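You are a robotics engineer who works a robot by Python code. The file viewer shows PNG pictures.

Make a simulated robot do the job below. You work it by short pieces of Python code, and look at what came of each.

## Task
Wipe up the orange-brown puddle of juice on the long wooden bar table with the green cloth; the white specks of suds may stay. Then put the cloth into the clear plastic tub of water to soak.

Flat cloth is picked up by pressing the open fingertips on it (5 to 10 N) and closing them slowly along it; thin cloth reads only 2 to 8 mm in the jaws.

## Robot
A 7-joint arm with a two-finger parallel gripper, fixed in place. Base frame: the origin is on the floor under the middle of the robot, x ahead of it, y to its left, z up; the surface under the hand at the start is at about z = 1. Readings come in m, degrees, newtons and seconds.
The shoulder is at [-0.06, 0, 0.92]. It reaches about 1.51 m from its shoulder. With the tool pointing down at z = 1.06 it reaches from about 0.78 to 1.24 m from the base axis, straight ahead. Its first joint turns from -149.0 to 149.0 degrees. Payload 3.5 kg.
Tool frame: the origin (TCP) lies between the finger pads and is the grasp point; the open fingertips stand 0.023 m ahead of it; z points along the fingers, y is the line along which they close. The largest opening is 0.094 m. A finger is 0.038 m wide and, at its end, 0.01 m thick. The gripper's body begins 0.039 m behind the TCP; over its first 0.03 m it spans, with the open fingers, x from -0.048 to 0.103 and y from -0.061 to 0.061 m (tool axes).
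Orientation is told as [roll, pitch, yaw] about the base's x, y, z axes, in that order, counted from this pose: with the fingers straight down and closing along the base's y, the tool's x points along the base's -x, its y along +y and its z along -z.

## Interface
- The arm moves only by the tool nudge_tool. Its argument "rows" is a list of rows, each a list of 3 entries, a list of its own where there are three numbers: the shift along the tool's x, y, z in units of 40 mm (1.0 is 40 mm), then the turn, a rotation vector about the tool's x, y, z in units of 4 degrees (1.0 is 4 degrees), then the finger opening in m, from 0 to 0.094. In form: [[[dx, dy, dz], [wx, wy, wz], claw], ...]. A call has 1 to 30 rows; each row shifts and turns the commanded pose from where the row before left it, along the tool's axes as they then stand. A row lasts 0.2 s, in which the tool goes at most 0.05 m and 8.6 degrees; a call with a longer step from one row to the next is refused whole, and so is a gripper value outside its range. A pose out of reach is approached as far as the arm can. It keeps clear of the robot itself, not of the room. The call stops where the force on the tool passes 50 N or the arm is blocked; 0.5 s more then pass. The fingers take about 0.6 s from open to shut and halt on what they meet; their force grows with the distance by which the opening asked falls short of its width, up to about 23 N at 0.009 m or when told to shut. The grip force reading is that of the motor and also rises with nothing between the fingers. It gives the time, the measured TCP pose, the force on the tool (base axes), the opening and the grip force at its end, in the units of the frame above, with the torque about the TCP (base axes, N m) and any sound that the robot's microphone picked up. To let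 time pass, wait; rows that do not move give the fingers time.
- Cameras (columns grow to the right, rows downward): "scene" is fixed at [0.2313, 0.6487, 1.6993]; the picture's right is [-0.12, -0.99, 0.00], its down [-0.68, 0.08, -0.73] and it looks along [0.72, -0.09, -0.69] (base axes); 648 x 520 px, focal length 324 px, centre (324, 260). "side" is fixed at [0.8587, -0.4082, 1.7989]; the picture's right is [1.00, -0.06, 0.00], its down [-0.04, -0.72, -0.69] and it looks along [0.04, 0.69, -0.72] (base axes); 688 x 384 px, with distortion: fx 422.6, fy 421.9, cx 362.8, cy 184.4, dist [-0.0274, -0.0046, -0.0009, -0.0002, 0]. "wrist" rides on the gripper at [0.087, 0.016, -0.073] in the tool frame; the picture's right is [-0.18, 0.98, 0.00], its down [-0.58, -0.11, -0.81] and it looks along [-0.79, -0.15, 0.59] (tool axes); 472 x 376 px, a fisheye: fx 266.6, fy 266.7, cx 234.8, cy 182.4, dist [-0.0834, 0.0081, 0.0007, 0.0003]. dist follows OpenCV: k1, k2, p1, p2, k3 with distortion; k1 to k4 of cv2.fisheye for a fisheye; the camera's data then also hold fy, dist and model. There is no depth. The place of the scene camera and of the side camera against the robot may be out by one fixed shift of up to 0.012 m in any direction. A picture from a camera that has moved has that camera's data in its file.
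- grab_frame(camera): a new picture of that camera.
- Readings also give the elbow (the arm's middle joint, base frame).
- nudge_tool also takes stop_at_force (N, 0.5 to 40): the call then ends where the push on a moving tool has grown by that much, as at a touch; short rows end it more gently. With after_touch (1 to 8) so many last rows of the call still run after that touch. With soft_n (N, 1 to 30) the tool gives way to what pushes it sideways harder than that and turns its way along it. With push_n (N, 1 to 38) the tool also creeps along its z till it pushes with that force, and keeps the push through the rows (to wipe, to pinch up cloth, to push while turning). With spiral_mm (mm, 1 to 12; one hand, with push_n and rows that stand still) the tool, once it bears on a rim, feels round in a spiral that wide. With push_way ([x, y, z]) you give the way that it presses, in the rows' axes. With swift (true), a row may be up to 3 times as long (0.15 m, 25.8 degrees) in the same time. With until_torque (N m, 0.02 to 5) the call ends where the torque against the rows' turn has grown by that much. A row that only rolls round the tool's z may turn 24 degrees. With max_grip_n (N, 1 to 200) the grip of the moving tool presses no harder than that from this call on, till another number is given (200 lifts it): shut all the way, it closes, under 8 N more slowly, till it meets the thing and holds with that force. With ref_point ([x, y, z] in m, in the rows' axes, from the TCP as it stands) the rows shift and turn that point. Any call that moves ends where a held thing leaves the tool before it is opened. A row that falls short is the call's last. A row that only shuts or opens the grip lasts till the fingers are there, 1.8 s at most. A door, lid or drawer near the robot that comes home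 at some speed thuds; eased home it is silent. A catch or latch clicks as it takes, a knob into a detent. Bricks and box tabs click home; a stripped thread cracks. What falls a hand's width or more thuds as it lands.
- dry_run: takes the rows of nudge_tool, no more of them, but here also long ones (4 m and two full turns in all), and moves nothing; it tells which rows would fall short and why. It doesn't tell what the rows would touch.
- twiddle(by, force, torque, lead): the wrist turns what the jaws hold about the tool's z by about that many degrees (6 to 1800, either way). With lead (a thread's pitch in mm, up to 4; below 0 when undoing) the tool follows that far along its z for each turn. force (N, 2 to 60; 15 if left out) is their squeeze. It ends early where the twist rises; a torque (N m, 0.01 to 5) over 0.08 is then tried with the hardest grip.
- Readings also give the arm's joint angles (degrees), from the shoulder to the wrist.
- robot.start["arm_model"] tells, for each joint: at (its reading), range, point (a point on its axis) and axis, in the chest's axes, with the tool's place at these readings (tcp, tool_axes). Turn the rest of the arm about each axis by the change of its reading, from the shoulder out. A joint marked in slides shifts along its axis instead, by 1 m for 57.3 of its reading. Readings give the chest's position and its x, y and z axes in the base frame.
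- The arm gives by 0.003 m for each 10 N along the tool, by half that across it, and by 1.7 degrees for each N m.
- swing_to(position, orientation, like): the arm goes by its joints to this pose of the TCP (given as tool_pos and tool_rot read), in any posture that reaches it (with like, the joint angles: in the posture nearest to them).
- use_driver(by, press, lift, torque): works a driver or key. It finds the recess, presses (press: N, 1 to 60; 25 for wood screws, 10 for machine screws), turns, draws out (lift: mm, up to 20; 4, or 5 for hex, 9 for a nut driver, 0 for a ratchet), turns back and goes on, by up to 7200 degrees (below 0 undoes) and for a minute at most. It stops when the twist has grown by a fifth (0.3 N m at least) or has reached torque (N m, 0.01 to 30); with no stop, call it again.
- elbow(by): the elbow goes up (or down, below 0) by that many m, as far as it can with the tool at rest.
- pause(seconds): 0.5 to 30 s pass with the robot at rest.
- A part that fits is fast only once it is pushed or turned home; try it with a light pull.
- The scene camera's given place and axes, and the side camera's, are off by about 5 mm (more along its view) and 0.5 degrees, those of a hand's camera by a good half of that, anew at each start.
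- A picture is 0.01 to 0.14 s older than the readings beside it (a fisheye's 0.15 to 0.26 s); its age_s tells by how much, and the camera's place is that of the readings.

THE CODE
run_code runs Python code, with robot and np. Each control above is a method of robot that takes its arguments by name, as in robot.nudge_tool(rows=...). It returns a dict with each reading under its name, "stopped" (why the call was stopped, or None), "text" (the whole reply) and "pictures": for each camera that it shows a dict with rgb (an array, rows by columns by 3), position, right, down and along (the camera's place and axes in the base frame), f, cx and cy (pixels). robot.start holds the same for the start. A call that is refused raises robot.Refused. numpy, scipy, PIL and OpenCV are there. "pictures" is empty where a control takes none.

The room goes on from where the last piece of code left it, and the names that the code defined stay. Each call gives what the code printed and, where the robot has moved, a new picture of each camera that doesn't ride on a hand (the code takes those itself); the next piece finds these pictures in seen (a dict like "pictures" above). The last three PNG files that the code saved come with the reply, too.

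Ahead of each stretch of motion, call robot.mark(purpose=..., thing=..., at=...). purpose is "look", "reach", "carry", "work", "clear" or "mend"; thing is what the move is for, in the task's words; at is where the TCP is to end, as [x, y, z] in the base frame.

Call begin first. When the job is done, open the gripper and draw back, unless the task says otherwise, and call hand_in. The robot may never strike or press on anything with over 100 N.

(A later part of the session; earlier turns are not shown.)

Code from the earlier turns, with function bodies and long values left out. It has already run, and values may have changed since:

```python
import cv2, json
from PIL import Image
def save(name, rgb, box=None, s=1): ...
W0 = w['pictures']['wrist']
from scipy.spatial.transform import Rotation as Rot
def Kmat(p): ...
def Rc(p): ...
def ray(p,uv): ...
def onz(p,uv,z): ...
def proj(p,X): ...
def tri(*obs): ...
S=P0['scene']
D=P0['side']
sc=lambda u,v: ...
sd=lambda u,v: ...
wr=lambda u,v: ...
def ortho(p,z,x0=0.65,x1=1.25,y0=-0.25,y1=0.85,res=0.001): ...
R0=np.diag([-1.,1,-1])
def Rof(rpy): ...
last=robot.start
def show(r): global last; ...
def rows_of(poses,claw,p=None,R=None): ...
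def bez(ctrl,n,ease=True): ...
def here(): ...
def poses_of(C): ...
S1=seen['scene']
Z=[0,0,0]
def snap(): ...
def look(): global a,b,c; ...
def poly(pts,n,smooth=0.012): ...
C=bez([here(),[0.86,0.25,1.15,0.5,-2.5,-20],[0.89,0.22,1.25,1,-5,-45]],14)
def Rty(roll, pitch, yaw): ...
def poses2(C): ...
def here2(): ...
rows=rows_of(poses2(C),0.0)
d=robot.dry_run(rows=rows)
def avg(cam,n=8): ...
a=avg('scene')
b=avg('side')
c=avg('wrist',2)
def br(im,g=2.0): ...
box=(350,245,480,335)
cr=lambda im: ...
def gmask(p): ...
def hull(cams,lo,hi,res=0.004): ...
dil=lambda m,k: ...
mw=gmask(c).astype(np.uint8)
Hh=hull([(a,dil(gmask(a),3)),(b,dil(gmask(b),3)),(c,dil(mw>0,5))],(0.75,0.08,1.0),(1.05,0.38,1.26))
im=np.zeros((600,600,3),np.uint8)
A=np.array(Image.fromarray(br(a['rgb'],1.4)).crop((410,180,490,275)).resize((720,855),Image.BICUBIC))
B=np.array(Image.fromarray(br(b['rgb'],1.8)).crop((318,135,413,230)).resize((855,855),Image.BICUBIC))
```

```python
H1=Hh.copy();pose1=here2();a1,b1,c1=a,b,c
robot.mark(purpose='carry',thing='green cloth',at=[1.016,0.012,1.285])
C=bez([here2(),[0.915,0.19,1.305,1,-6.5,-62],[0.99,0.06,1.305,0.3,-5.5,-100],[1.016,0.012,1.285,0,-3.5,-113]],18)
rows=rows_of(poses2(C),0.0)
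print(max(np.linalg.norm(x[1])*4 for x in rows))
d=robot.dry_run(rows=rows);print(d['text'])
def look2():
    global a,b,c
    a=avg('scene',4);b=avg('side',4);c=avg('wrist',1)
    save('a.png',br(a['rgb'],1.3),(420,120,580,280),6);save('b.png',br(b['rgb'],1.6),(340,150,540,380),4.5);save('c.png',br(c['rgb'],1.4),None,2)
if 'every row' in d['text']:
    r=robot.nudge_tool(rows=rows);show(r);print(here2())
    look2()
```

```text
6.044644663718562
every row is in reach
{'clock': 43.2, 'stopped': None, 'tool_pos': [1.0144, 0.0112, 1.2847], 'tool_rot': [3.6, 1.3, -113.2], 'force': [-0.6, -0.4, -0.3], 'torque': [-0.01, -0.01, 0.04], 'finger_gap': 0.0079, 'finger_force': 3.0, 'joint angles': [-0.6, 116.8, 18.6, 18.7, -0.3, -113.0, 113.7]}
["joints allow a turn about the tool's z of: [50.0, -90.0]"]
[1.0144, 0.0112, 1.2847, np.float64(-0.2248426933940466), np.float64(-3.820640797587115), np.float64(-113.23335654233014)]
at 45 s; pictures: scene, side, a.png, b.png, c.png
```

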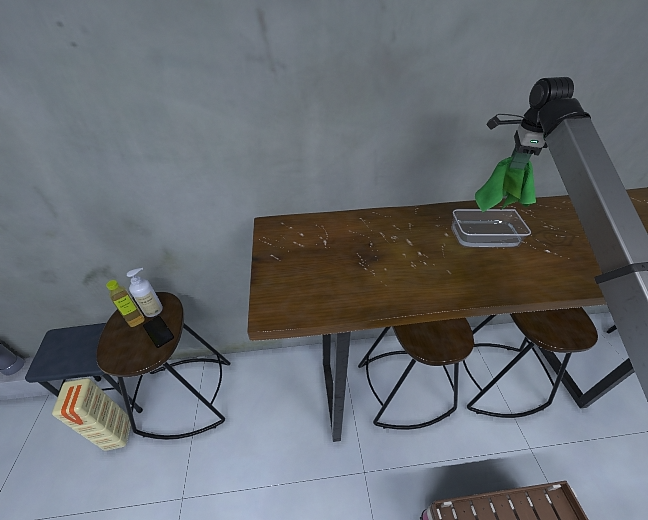

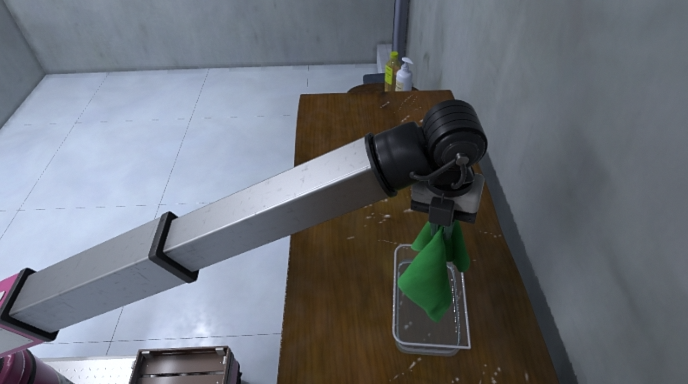

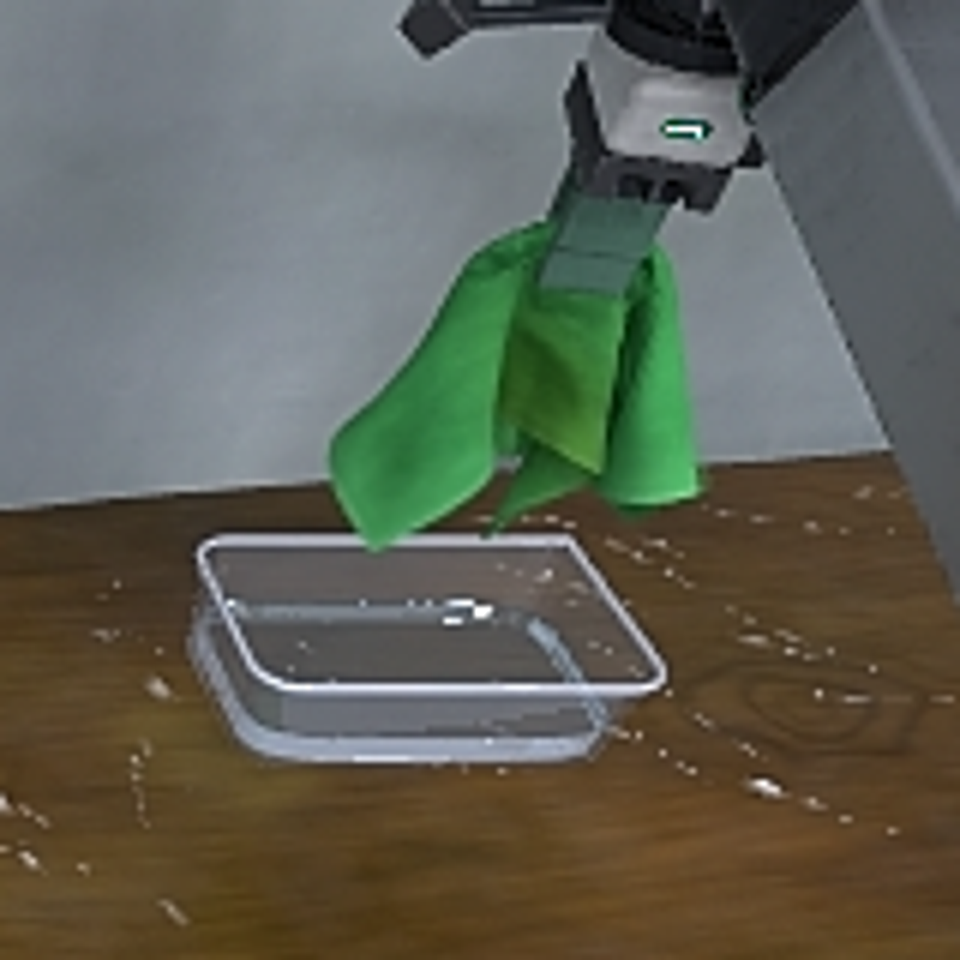

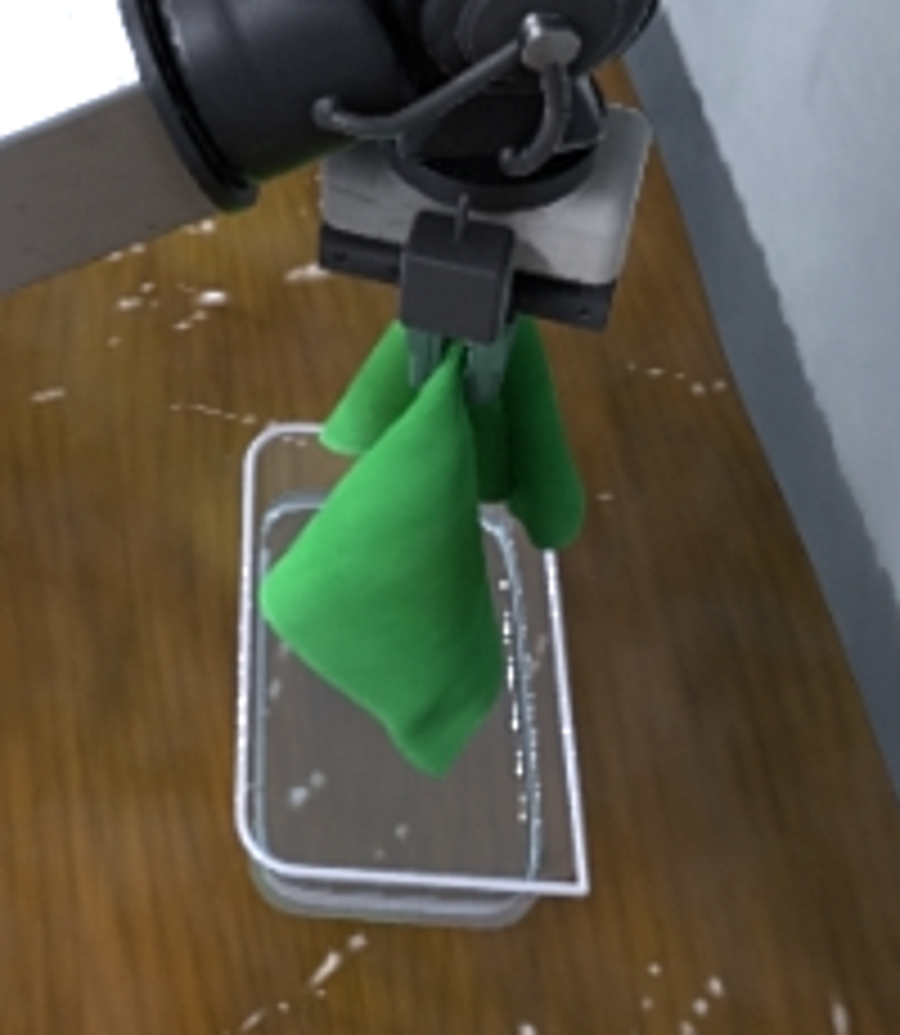

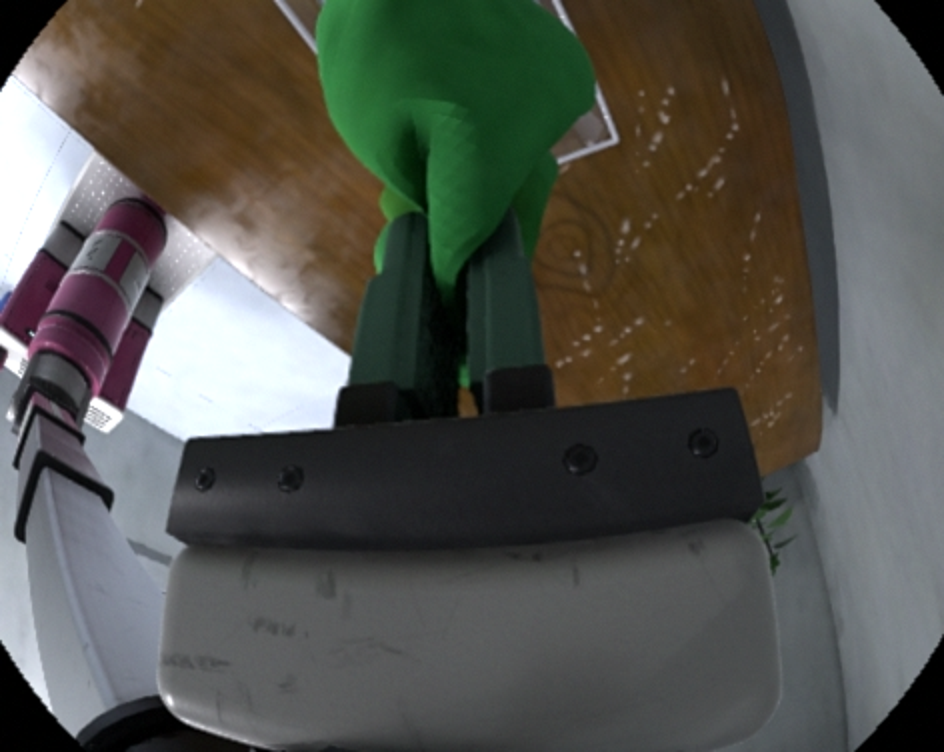

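```python
from scipy.optimize import least_squares
a2,b2,c2=a,b,c;pose2=here2()
def adj(p,x,local=False):
    q=dict(p);Rm=Rc(p);Rn=Rot.from_rotvec(x[3:6]).as_matrix()@Rm
    q['position']=np.array(p['position'])+Rm.T@x[:3];q['right'],q['down'],q['along']=Rn;return q
A2=lambda u,v:(420+u/6-.5,120+v/6-.5);B2=lambda u,v:(340+u/4.5-.5,150+v/4.5-.5)
tracks=[([(0,S,sc(98,192)),(1,D,sd(667,70)),(2,W0,wr(881,217))],0.999),
([(0,S,sc(493,344)),(1,D,sd(434,301))],1.003),([(0,S,sc(125,376)),(1,D,sd(405,91))],1.003),([(0,S,sc(531,656)),(1,D,sd(106,326))],None),
([(0,S,sc(717,289)),(1,D,sd(526,490)),(2,W0,wr(301,55))],1.0),([(0,S,sc(287,259)),(1,D,sd(568,178)),(2,W0,wr(777,106))],1.0),
([(0,S,sc(758,334)),(1,D,sd(445,511))],1.0),([(0,S,sc(656,270)),(1,D,sd(560,442)),(2,W0,wr(371,73))],1.0),
([(0,S,sc(1141,159)),(1,D,sd(736,972)),(2,W0,wr(14,272)),(2,c2,wr(616,142))],None),
([(0,a2,A2(764,787)),(1,b2,B2(327,966)),(2,c2,wr(580,262))],1.0)]
def tp(pose,v): return np.array(pose[:3])+Rty(*pose[3:6])@np.array(v)
fixed=[(0,a2,A2(538,288),tp(pose2,[0.019,-0.014,0.023])),(0,a2,A2(622,295),tp(pose2,[-0.019,-0.014,0.023])),
(1,b1,(318+(1112-720)/9-.5,135+296/9-.5),tp(pose1,[-0.019,-0.014,0.023])),(1,b1,(318+(985-720)/9-.5,135+228/9-.5),tp(pose1,[0.019,-0.014,0.023]))]
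X0=np.array([tri(*[(p,uv) for _,p,uv in t])[0] for t,_ in tracks])
def res(x):
    cs=x[:18].reshape(3,6);X=x[18:].reshape(-1,3);o=[]
    for (t,z),P in zip(tracks,X):
        for k,p,uv in t:o+=list((proj(adj(p,cs[k]),P)[0]-uv)/0.7)
        if z:o.append((P[2]-z)/0.0015)
    for k,p,uv,P in fixed:o+=list((proj(adj(p,cs[k]),P)[0]-uv)/1.2)
    for k in range(3):o+=list(cs[k,:3]/(0.008 if k<2 else 0.003))+list(cs[k,3:]/np.radians(0.5 if k<2 else 0.3))
    return np.array(o)
s=least_squares(res,np.r_[np.zeros(18),X0.ravel()],x_scale=0.01);CS=s.x[:18].reshape(3,6)
print(CS.round(4),np.sqrt(np.mean(s.fun**2)),s.x[18:].reshape(-1,3)[8])
zr=s.x[18:].reshape(-1,3)[8][2]
RIM=onz(adj(D,CS[1]),[sd(472,612),sd(700,620),sd(736,972),sd(465,957)],zr);print(RIM.round(3),RIM.mean(0))
def wmask(c):
    mw=gmask(c).astype(np.uint8);cv2.fillPoly(mw,[np.array([[195,106],[258,104],[278,200],[370,193],[400,376],[70,376],[90,218],[166,212]])],1);return mw>0
H2=hull([(adj(a,CS[0]),dil(gmask(a),2)),(adj(b,CS[1]),dil(gmask(b),2)),(adj(c,CS[2]),dil(wmask(c),3))],(0.88,-0.15,1.03),(1.15,0.15,1.29),0.003)
# carve with the earlier views too (cloth taken as turned about the vertical)
Q=(H2-tp(pose2,[0,0,.02]))@Rot.from_euler('z',pose1[5]-pose2[5],degrees=True).as_matrix().T+tp(pose1,[0,0,.02]);ok=np.ones(len(Q),bool)
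for p,k in((a1,0),(b1,1)):
    uv=np.round(proj(adj(p,CS[k]),Q)).astype(int);ok&=dil(gmask(p),7)[uv[:,1],uv[:,0]]
def topv(Hh):
    im=np.zeros((600,700,3),np.uint8);px=lambda q:(int((0.175-q[1])*2000),int((1.17-q[0])*2000))
    for q in Hh[np.argsort(-Hh[:,2])]:
        col=cv2.applyColorMap(np.uint8([[np.clip((q[2]-1.06)/0.2,0,1)*255]]),cv2.COLORMAP_JET)[0,0][::-1]
        cv2.circle(im,px(q),4,tuple(int(x) for x in col),-1)
    cv2.polylines(im,[np.array([px(q) for q in RIM])],True,(255,255,255),2);cv2.circle(im,px(last['tool_pos']),6,(255,255,255),2);return im
save('hull.png',np.hstack([topv(H2),topv(H2[ok])]));print(H2[:,2].min(),H2[ok][:,2].min())
```

```text
[[ 0.029  -0.0055  0.0133  0.0116  0.0136  0.0117]
 [ 0.0197 -0.0057 -0.0721  0.0096  0.0232 -0.0221]
 [-0.02   -0.0047  0.0063 -0.0276  0.0005 -0.0256]] 4.95189014656786 [ 1.06892519 -0.12202348  1.02152322]
[[ 0.959  0.126  1.022]
 [ 1.111  0.106  1.022]
 [ 1.08  -0.133  1.022]
 [ 0.929 -0.113  1.022]] [ 1.01986193 -0.00351785  1.02152322]
1.0659999999999987 1.0959999999999976
at 45 s; pictures: hull.png
```

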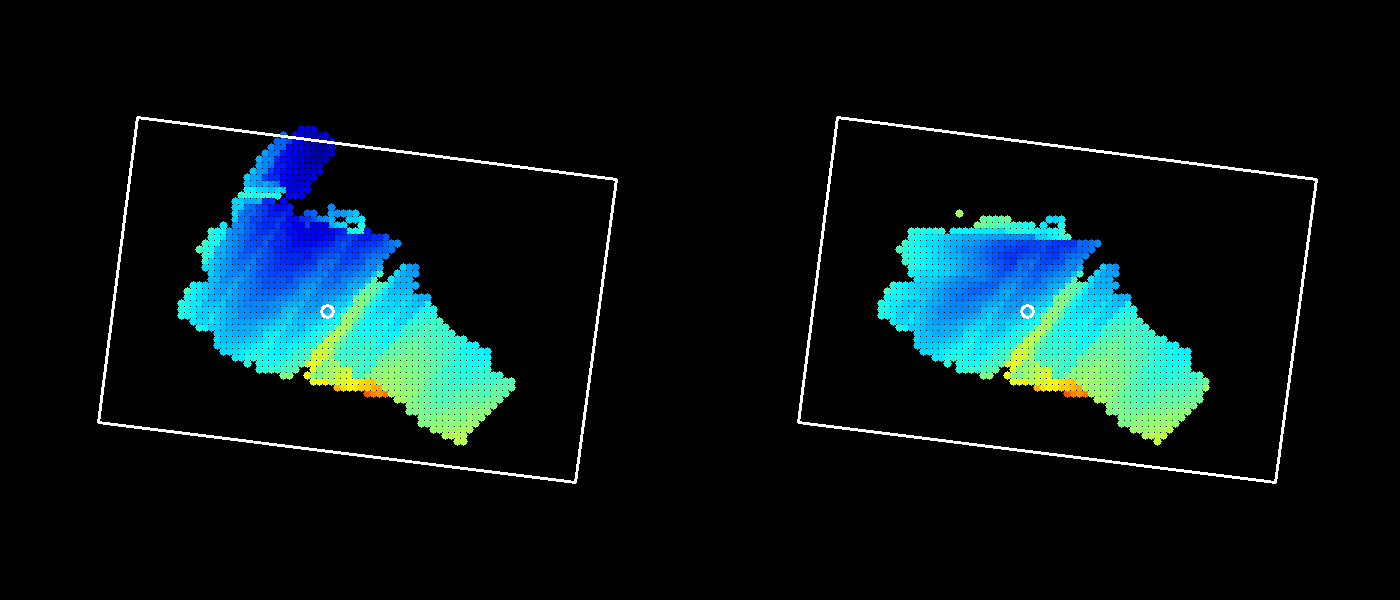

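```python
print(onz(a2,A2(764,787),1.0),onz(b2,B2(327,966),1.0),onz(c2,wr(580,262),1.0))
tracks=tracks[:9];X0=X0[:9]
s=least_squares(res,np.r_[np.zeros(18),X0.ravel()],x_scale=0.01);CS=s.x[:18].reshape(3,6)
print(CS.round(4),np.sqrt(np.mean(s.fun**2)),np.abs(s.fun).max(),s.x[18:].reshape(-1,3)[8])
zr=s.x[18:].reshape(-1,3)[8][2]
RIM=onz(adj(D,CS[1]),[sd(472,612),sd(700,620),sd(736,972),sd(465,957)],zr);print(RIM.round(3),RIM.mean(0))
H2=hull([(adj(a,CS[0]),dil(gmask(a),2)),(adj(b,CS[1]),dil(gmask(b),2)),(adj(c,CS[2]),dil(wmask(c),3))],(0.88,-0.15,1.03),(1.15,0.15,1.29),0.003)
Q=(H2-tp(pose2,[0,0,.02]))@Rot.from_euler('z',pose1[5]-pose2[5],degrees=True).as_matrix().T+tp(pose1,[0,0,.02]);ok=np.ones(len(Q),bool)
for p,k in((a1,0),(b1,1)):
    uv=np.round(proj(adj(p,CS[k]),Q)).astype(int);ok&=dil(gmask(p),7)[uv[:,1],uv[:,0]]
save('hull.png',np.hstack([topv(H2),topv(H2[ok])]));print(H2[:,2].min(),H2[ok][:,2].min())
aa,bb=adj(a,CS[0]),adj(b,CS[1])
for n,u,v in [('near-left',(375,550),(322,440)),('near-left b',(375,550),(345,455)),('far',(488,535),(562,548)),('right',(705,490),(440,777)),('right2',(630,520),(262,598)),('right2b',(610,500),(262,598))]:
    print(n,tri((aa,A2(*u)),(bb,B2(*v))))
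```

```text
[[ 0.9292346  -0.16365236  1.        ]] [[ 0.96857831 -0.11493411  1.        ]] [[ 0.98638505 -0.24205816  1.        ]]
[[-0.0031 -0.0013  0.0001  0.0022  0.0018 -0.006 ]
 [ 0.0044 -0.0067  0.0087 -0.0023 -0.0008  0.0003]
 [ 0.0015  0.0005 -0.0057 -0.0017  0.0013 -0.0005]] 0.36428812810245786 1.8917338829188772 [ 1.07124478 -0.10268823  1.0618752 ]
[[ 0.963  0.128  1.062]
 [ 1.1    0.113  1.062]
 [ 1.072 -0.103  1.062]
 [ 0.936 -0.086  1.062]] [1.01769946 0.01296427 1.0618752 ]
1.0809999999999982 1.086999999999998
near-left (array([0.9884, 0.0758, 1.1256]), [0.0031, 0.0031])
near-left b (array([0.9972, 0.0703, 1.1201]), [0.0019, 0.0019])
far (array([ 1.053 , -0.0026,  1.1158]), [0.0297, 0.0297])
right (array([ 1.0003, -0.0951,  1.1463]), [0.0047, 0.0047])
right2 (array([ 0.9486, -0.0217,  1.1624]), [0.0027, 0.0027])
right2b (array([ 0.9536, -0.0184,  1.1652]), [0.0093, 0.0093])
at 45 s; pictures: hull.png
```

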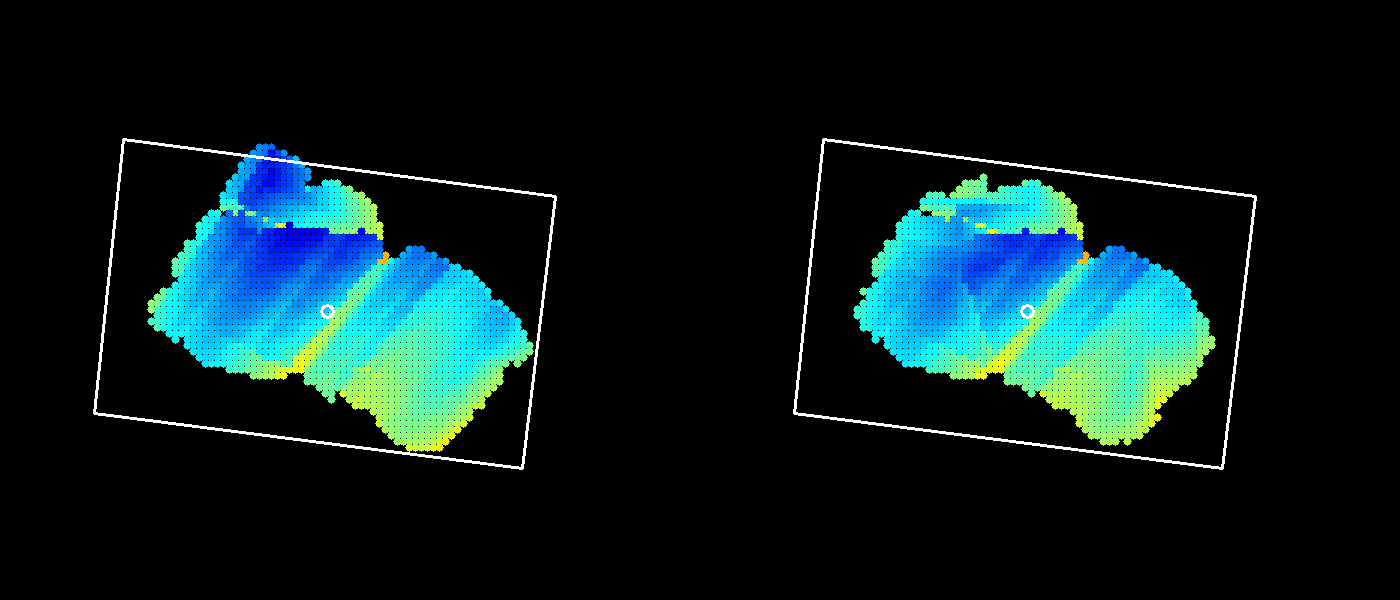

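```python
robot.mark(purpose='carry',thing='green cloth',at=[1.016,0.022,1.165])
C=bez([here2(),[1.015,0.022,1.25,0,-3,-104],[1.016,0.022,1.22,0,-2,-103],[1.016,0.022,1.165,0,-1,-103]],11)
rows=rows_of(poses2(C),0.0)
d=robot.dry_run(rows=rows);print(d['text'])
if 'every row' in d['text']:
    r=robot.nudge_tool(rows=rows);show(r);print(here2())
    look2()
```

```text
every row is in reach
{'clock': 47.1, 'stopped': None, 'tool_pos': [1.0164, 0.0218, 1.1652], 'tool_rot': [0.6, 0.6, -103.1], 'force': [0.3, -0.6, -0.7], 'torque': [0.01, -0.04, 0.03], 'finger_gap': 0.0079, 'finger_force': 2.8, 'joint angles': [-1.1, 111.3, 17.5, 17.6, 0.4, -110.4, 104.4]}
["joints allow a turn about the tool's z of: [60.0, -80.0]"]
[1.0164, 0.0218, 1.1652, np.float64(0.4483591349107429), np.float64(-0.7203967794749417), np.float64(-103.10596037758644)]
at 48 s; pictures: scene, side, a.png, b.png, c.png
```

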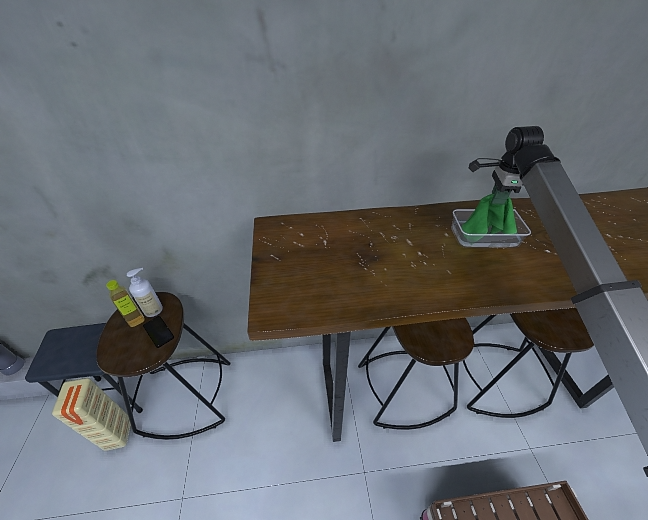

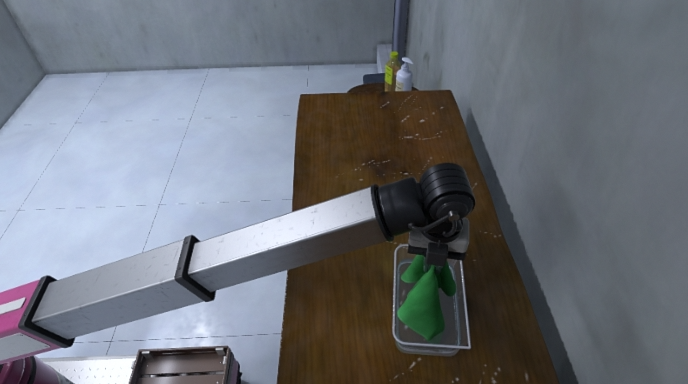

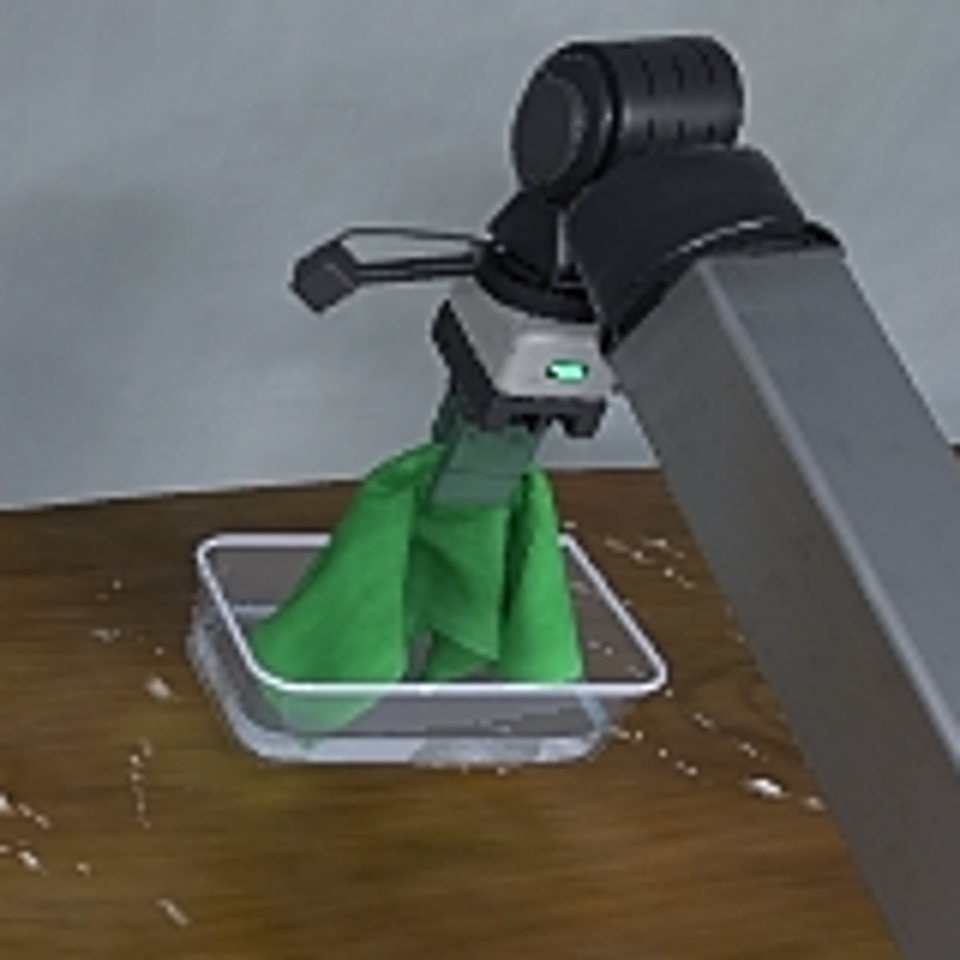

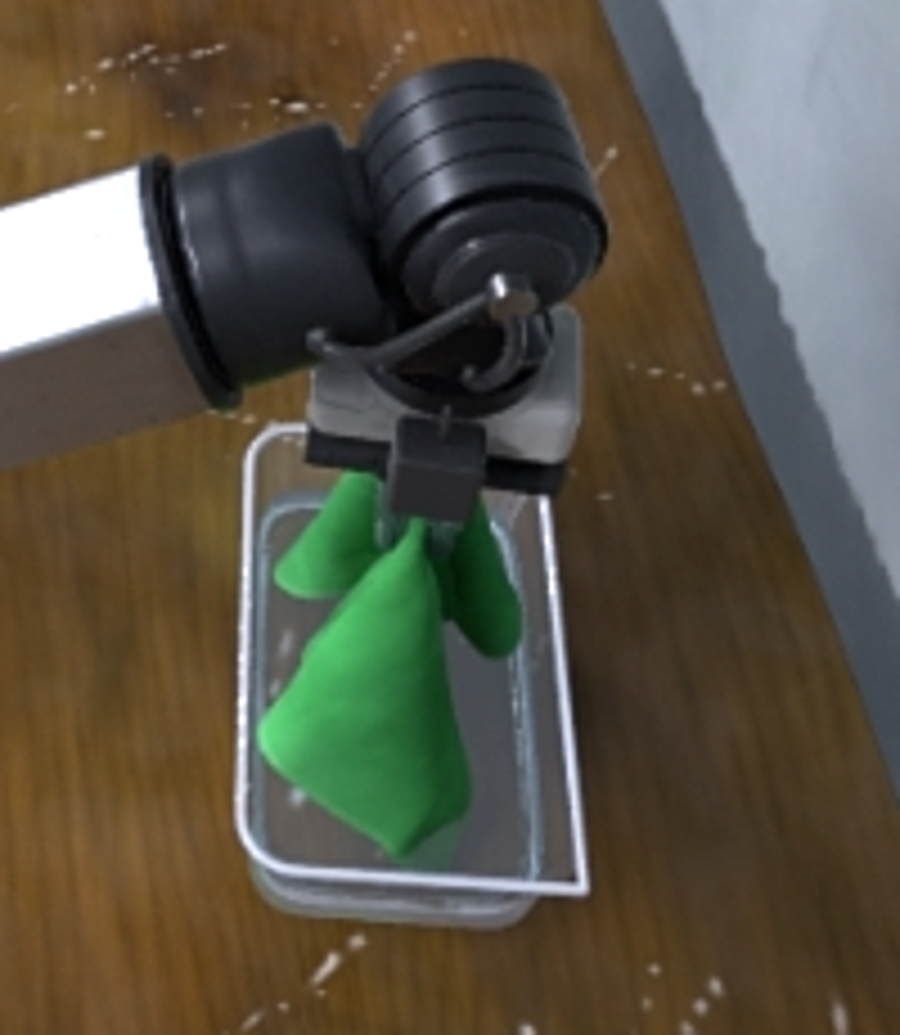

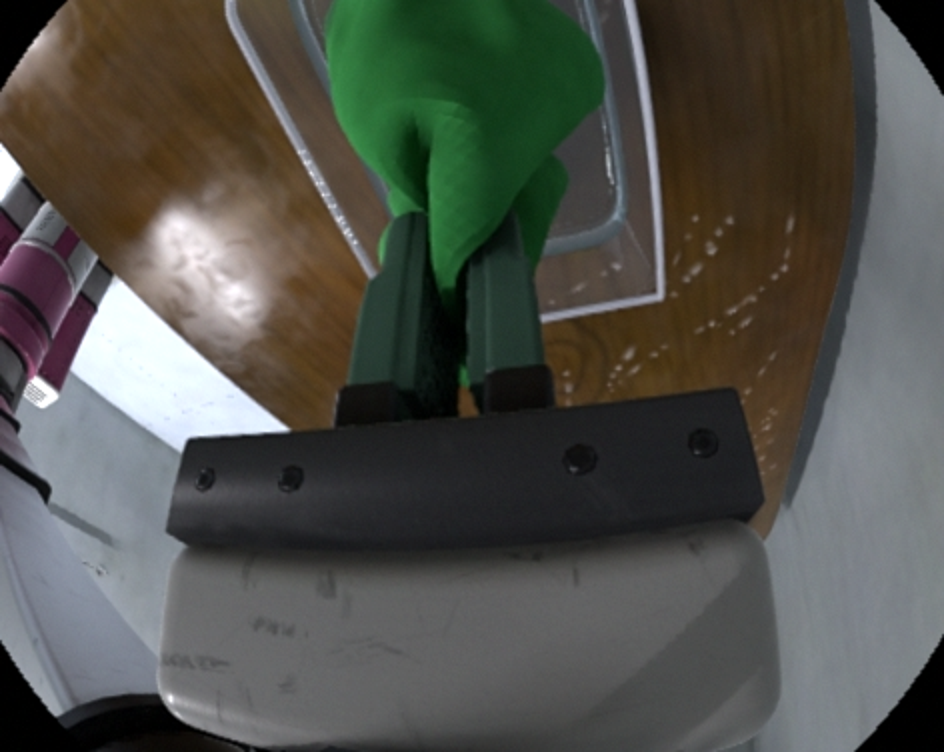

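```python
robot.mark(purpose='carry',thing='green cloth',at=[1.021,0.016,1.068])
C=bez([here2(),[1.021,0.02,1.12,0,0,-101],[1.021,0.016,1.068,0,0,-99]],11)
rows=rows_of(poses2(C),0.0)
d=robot.dry_run(rows=rows);print(d['text'])
if 'every row' in d['text']:
    r=robot.nudge_tool(rows=rows);show(r);print(here2())
    look2()
```

```text
every row is in reach
{'clock': 50.4, 'stopped': None, 'tool_pos': [1.0219, 0.0176, 1.0695], 'tool_rot': [0.3, -0.2, -99.2], 'force': [-0.3, 0.4, 0.1], 'torque': [-0.03, -0.02, 0.01], 'finger_gap': 0.0079, 'finger_force': 3.4, 'joint angles': [-0.9, 106.6, 16.8, 16.9, -0.2, -106.2, 99.8]}
["joints allow a turn about the tool's z of: [70.0, -270.0]"]
[1.0219, 0.0176, 1.0695, np.float64(-0.24538903313598176), np.float64(-0.26416715078711805), np.float64(-99.19891070394098)]
at 50 s; pictures: scene, side, a.png, b.png, c.png
```

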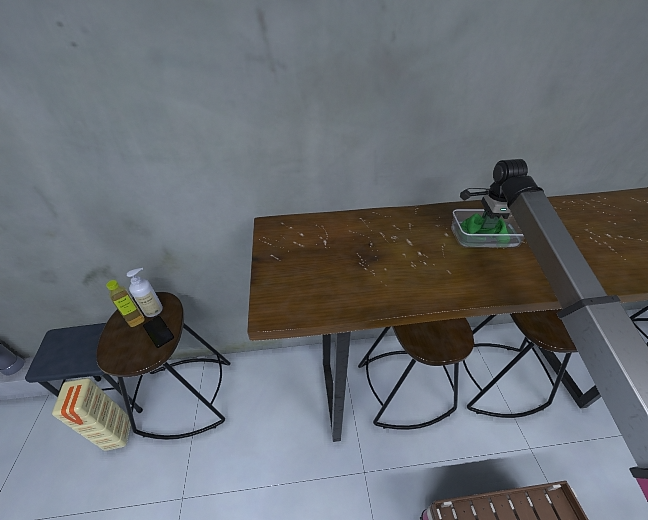

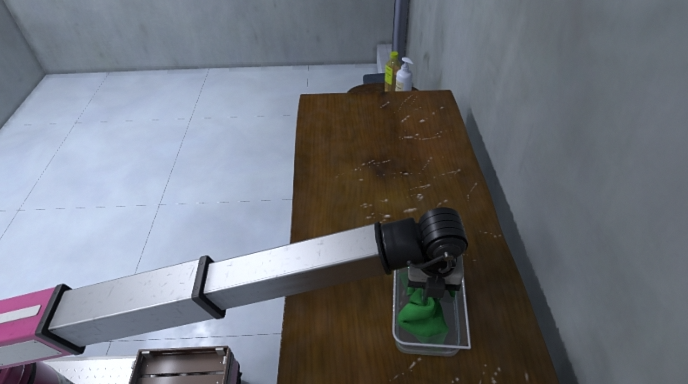

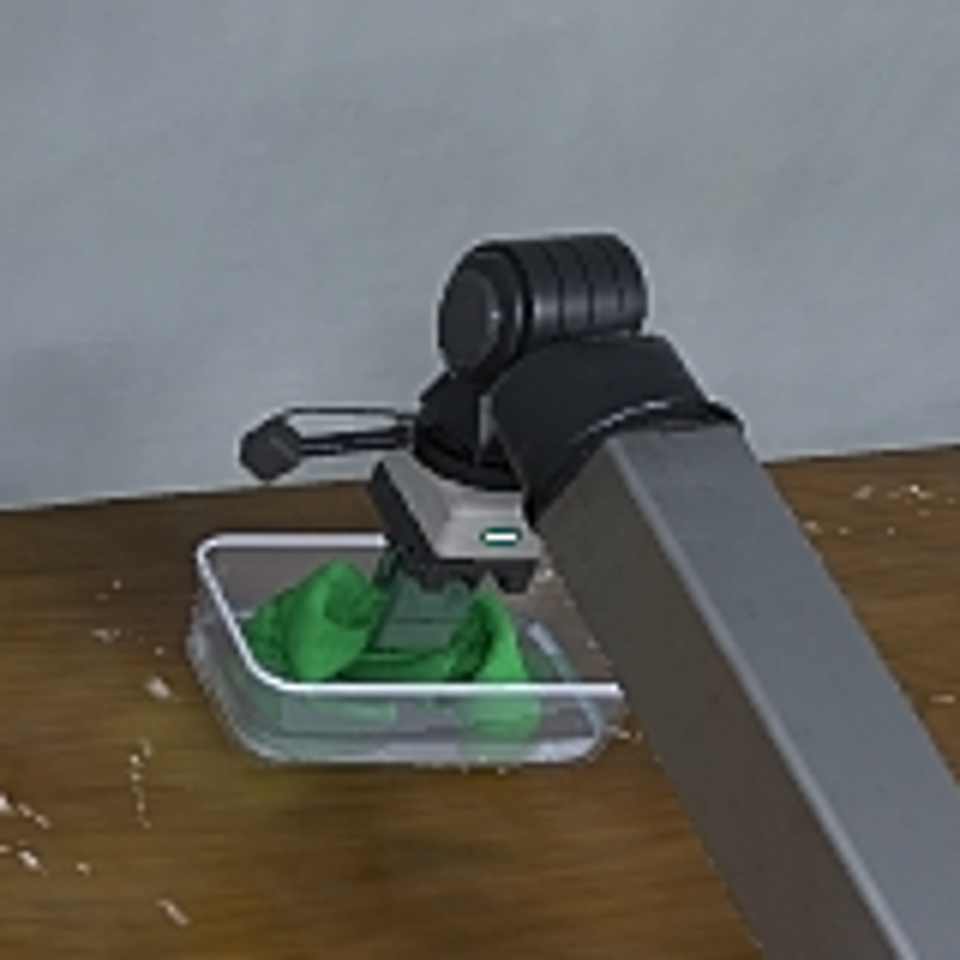

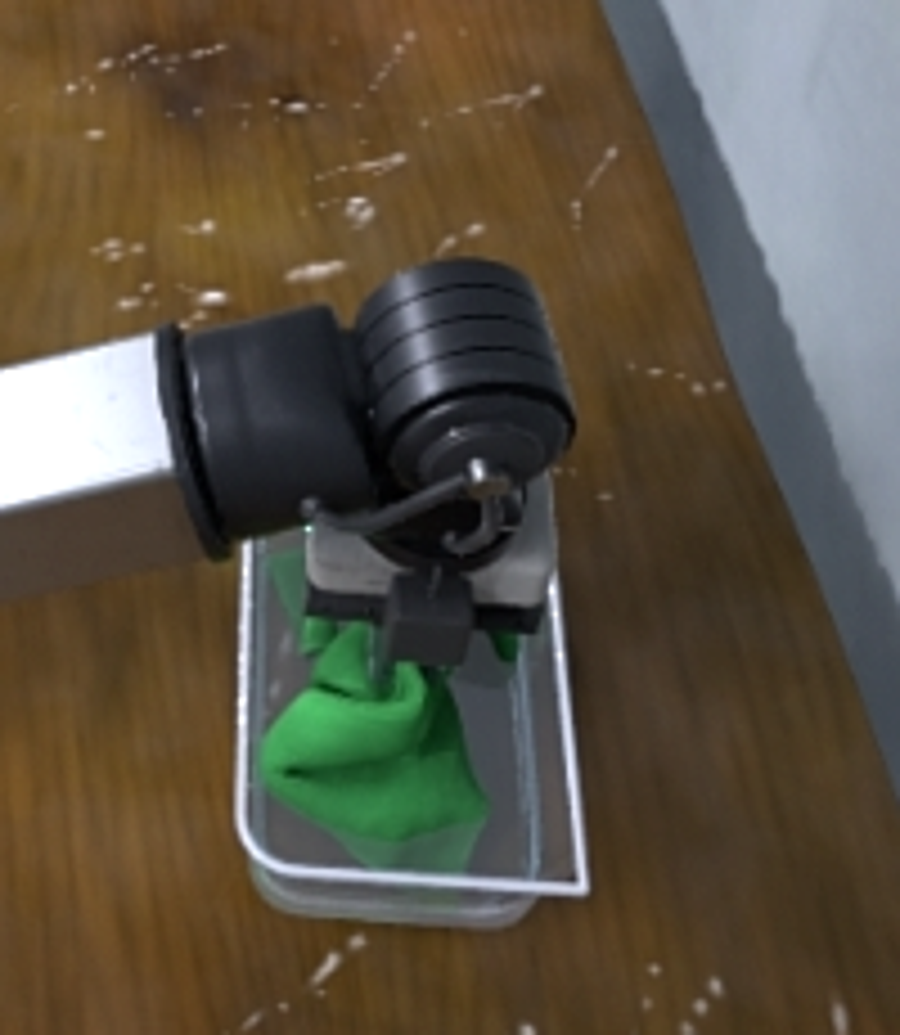

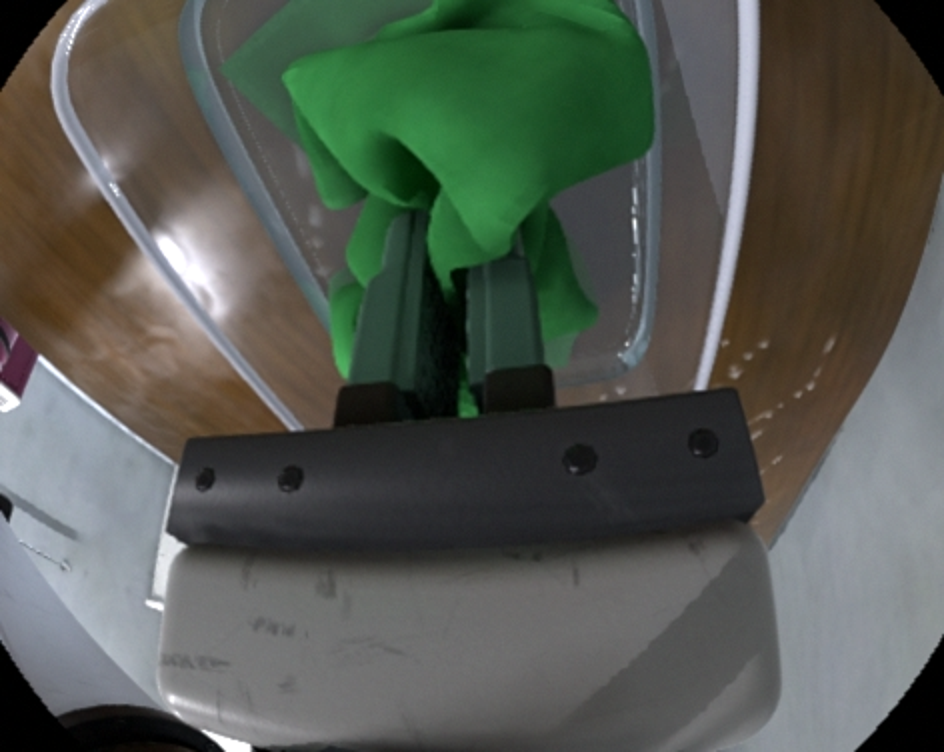

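```python
robot.mark(purpose='carry',thing='green cloth',at=[1.021,0.016,1.05])
C=bez([here2(),[1.021,0.016,1.05,0,0,-99]],4)
r=robot.nudge_tool(rows=rows_of(poses2(C),0.0),stop_at_force=5);show(r)
robot.mark(purpose='clear',thing='green cloth',at=[1.021,0.016,1.2])
C=bez([here2(),[1.021,0.016,1.2,0,0,-99]],10)
rows=[[Z,Z,0.062]]+rows_of(poses2(C),[0.062]*5+[0.094]*5)
d=robot.dry_run(rows=rows);print(d['text'])
if 'every row' in d['text']:
    r=robot.nudge_tool(rows=rows);show(r)
look2()
```

```text
{'clock': 51.8, 'stopped': None, 'tool_pos': [1.0216, 0.0159, 1.0494], 'tool_rot': [0.0, -0.3, -98.6], 'force': [-0.3, 0.2, 2.0], 'torque': [0.0, 0.0, -0.04], 'finger_gap': 0.0079, 'finger_force': 3.2, 'joint angles': [-0.8, 105.6, 16.6, 16.7, -0.2, -105.7, 99.3]}
["joints allow a turn about the tool's z of: [70.0, -270.0]"]
every row is in reach
{'clock': 55.0, 'stopped': None, 'tool_pos': [1.0195, 0.0145, 1.1996], 'tool_rot': [0.0, 0.2, -99.0], 'force': [0.5, 0.3, -0.3], 'torque': [0.01, 0.01, 0.03], 'finger_gap': 0.0942, 'finger_force': 0.1, 'joint angles': [-0.7, 112.8, 18.0, 18.1, 0.3, -112.8, 99.8]}
["joints allow a turn about the tool's z of: [70.0, -80.0]"]
at 55 s; pictures: scene, side, a.png, b.png, c.png
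```

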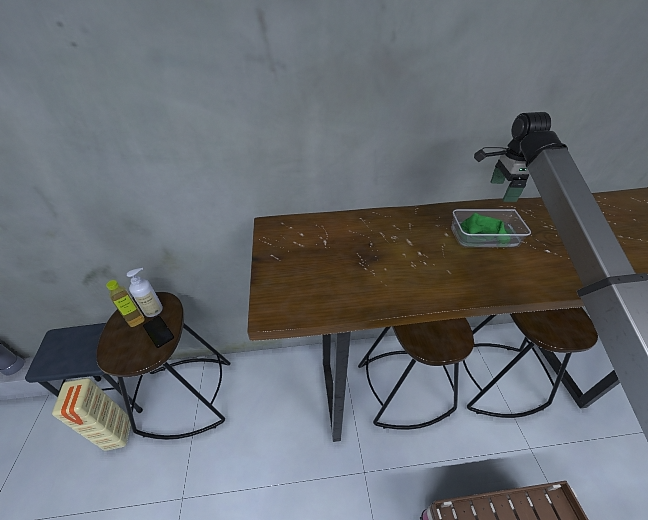

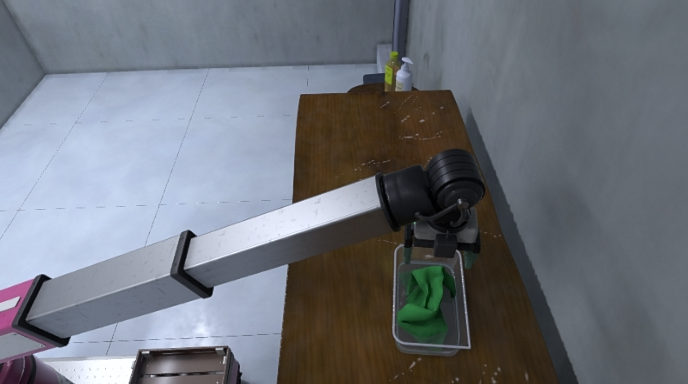

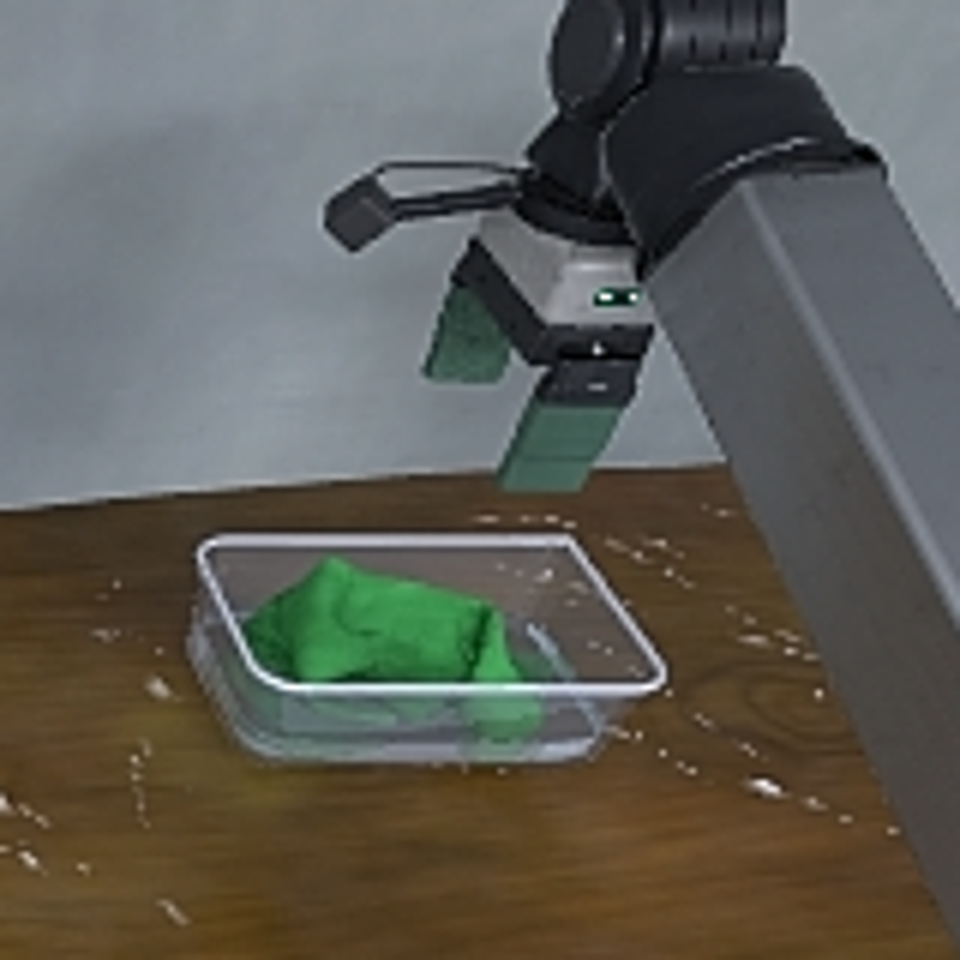

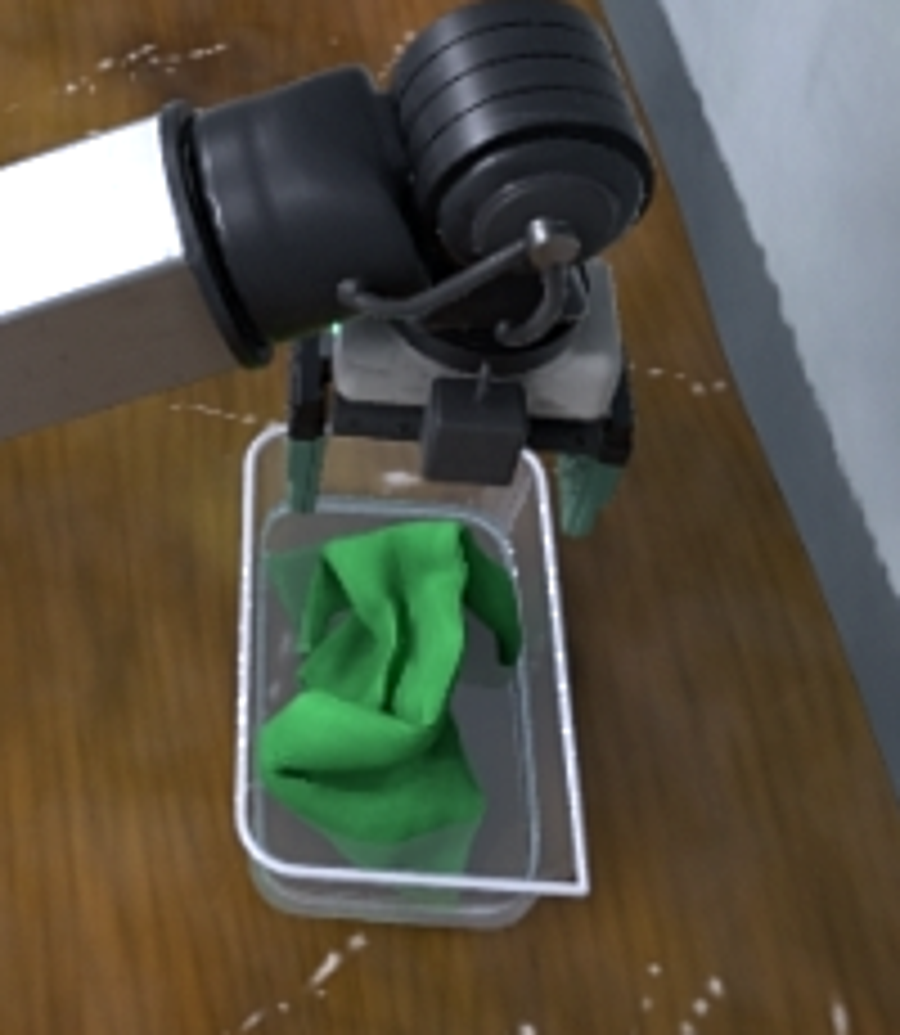

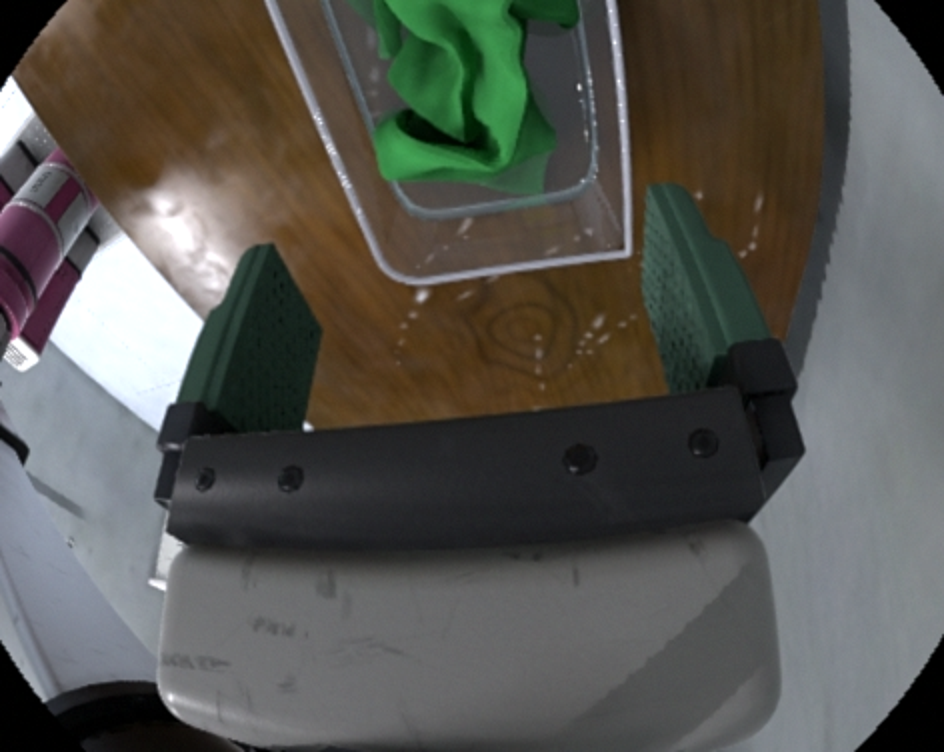

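```python
a=avg('scene',8);b=avg('side',4)
box=(320,195,545,375)
save('cmp.png',np.vstack([br(cr(S1['rgb']),1.7),br(cr(a['rgb']),1.7)]),None,4)
save('diff.png',np.clip(np.abs(a['rgb'].astype(int)-S1['rgb'].astype(int))*4,0,255),None,1.8)
print(tri((adj(a,CS[0]),A2(335,560)),(adj(b,CS[1]),B2(455,523))))
```

```text
(array([1.0464, 0.0566, 1.0805]), [0.0003, 0.0003])
at 55 s; pictures: cmp.png, diff.png
```

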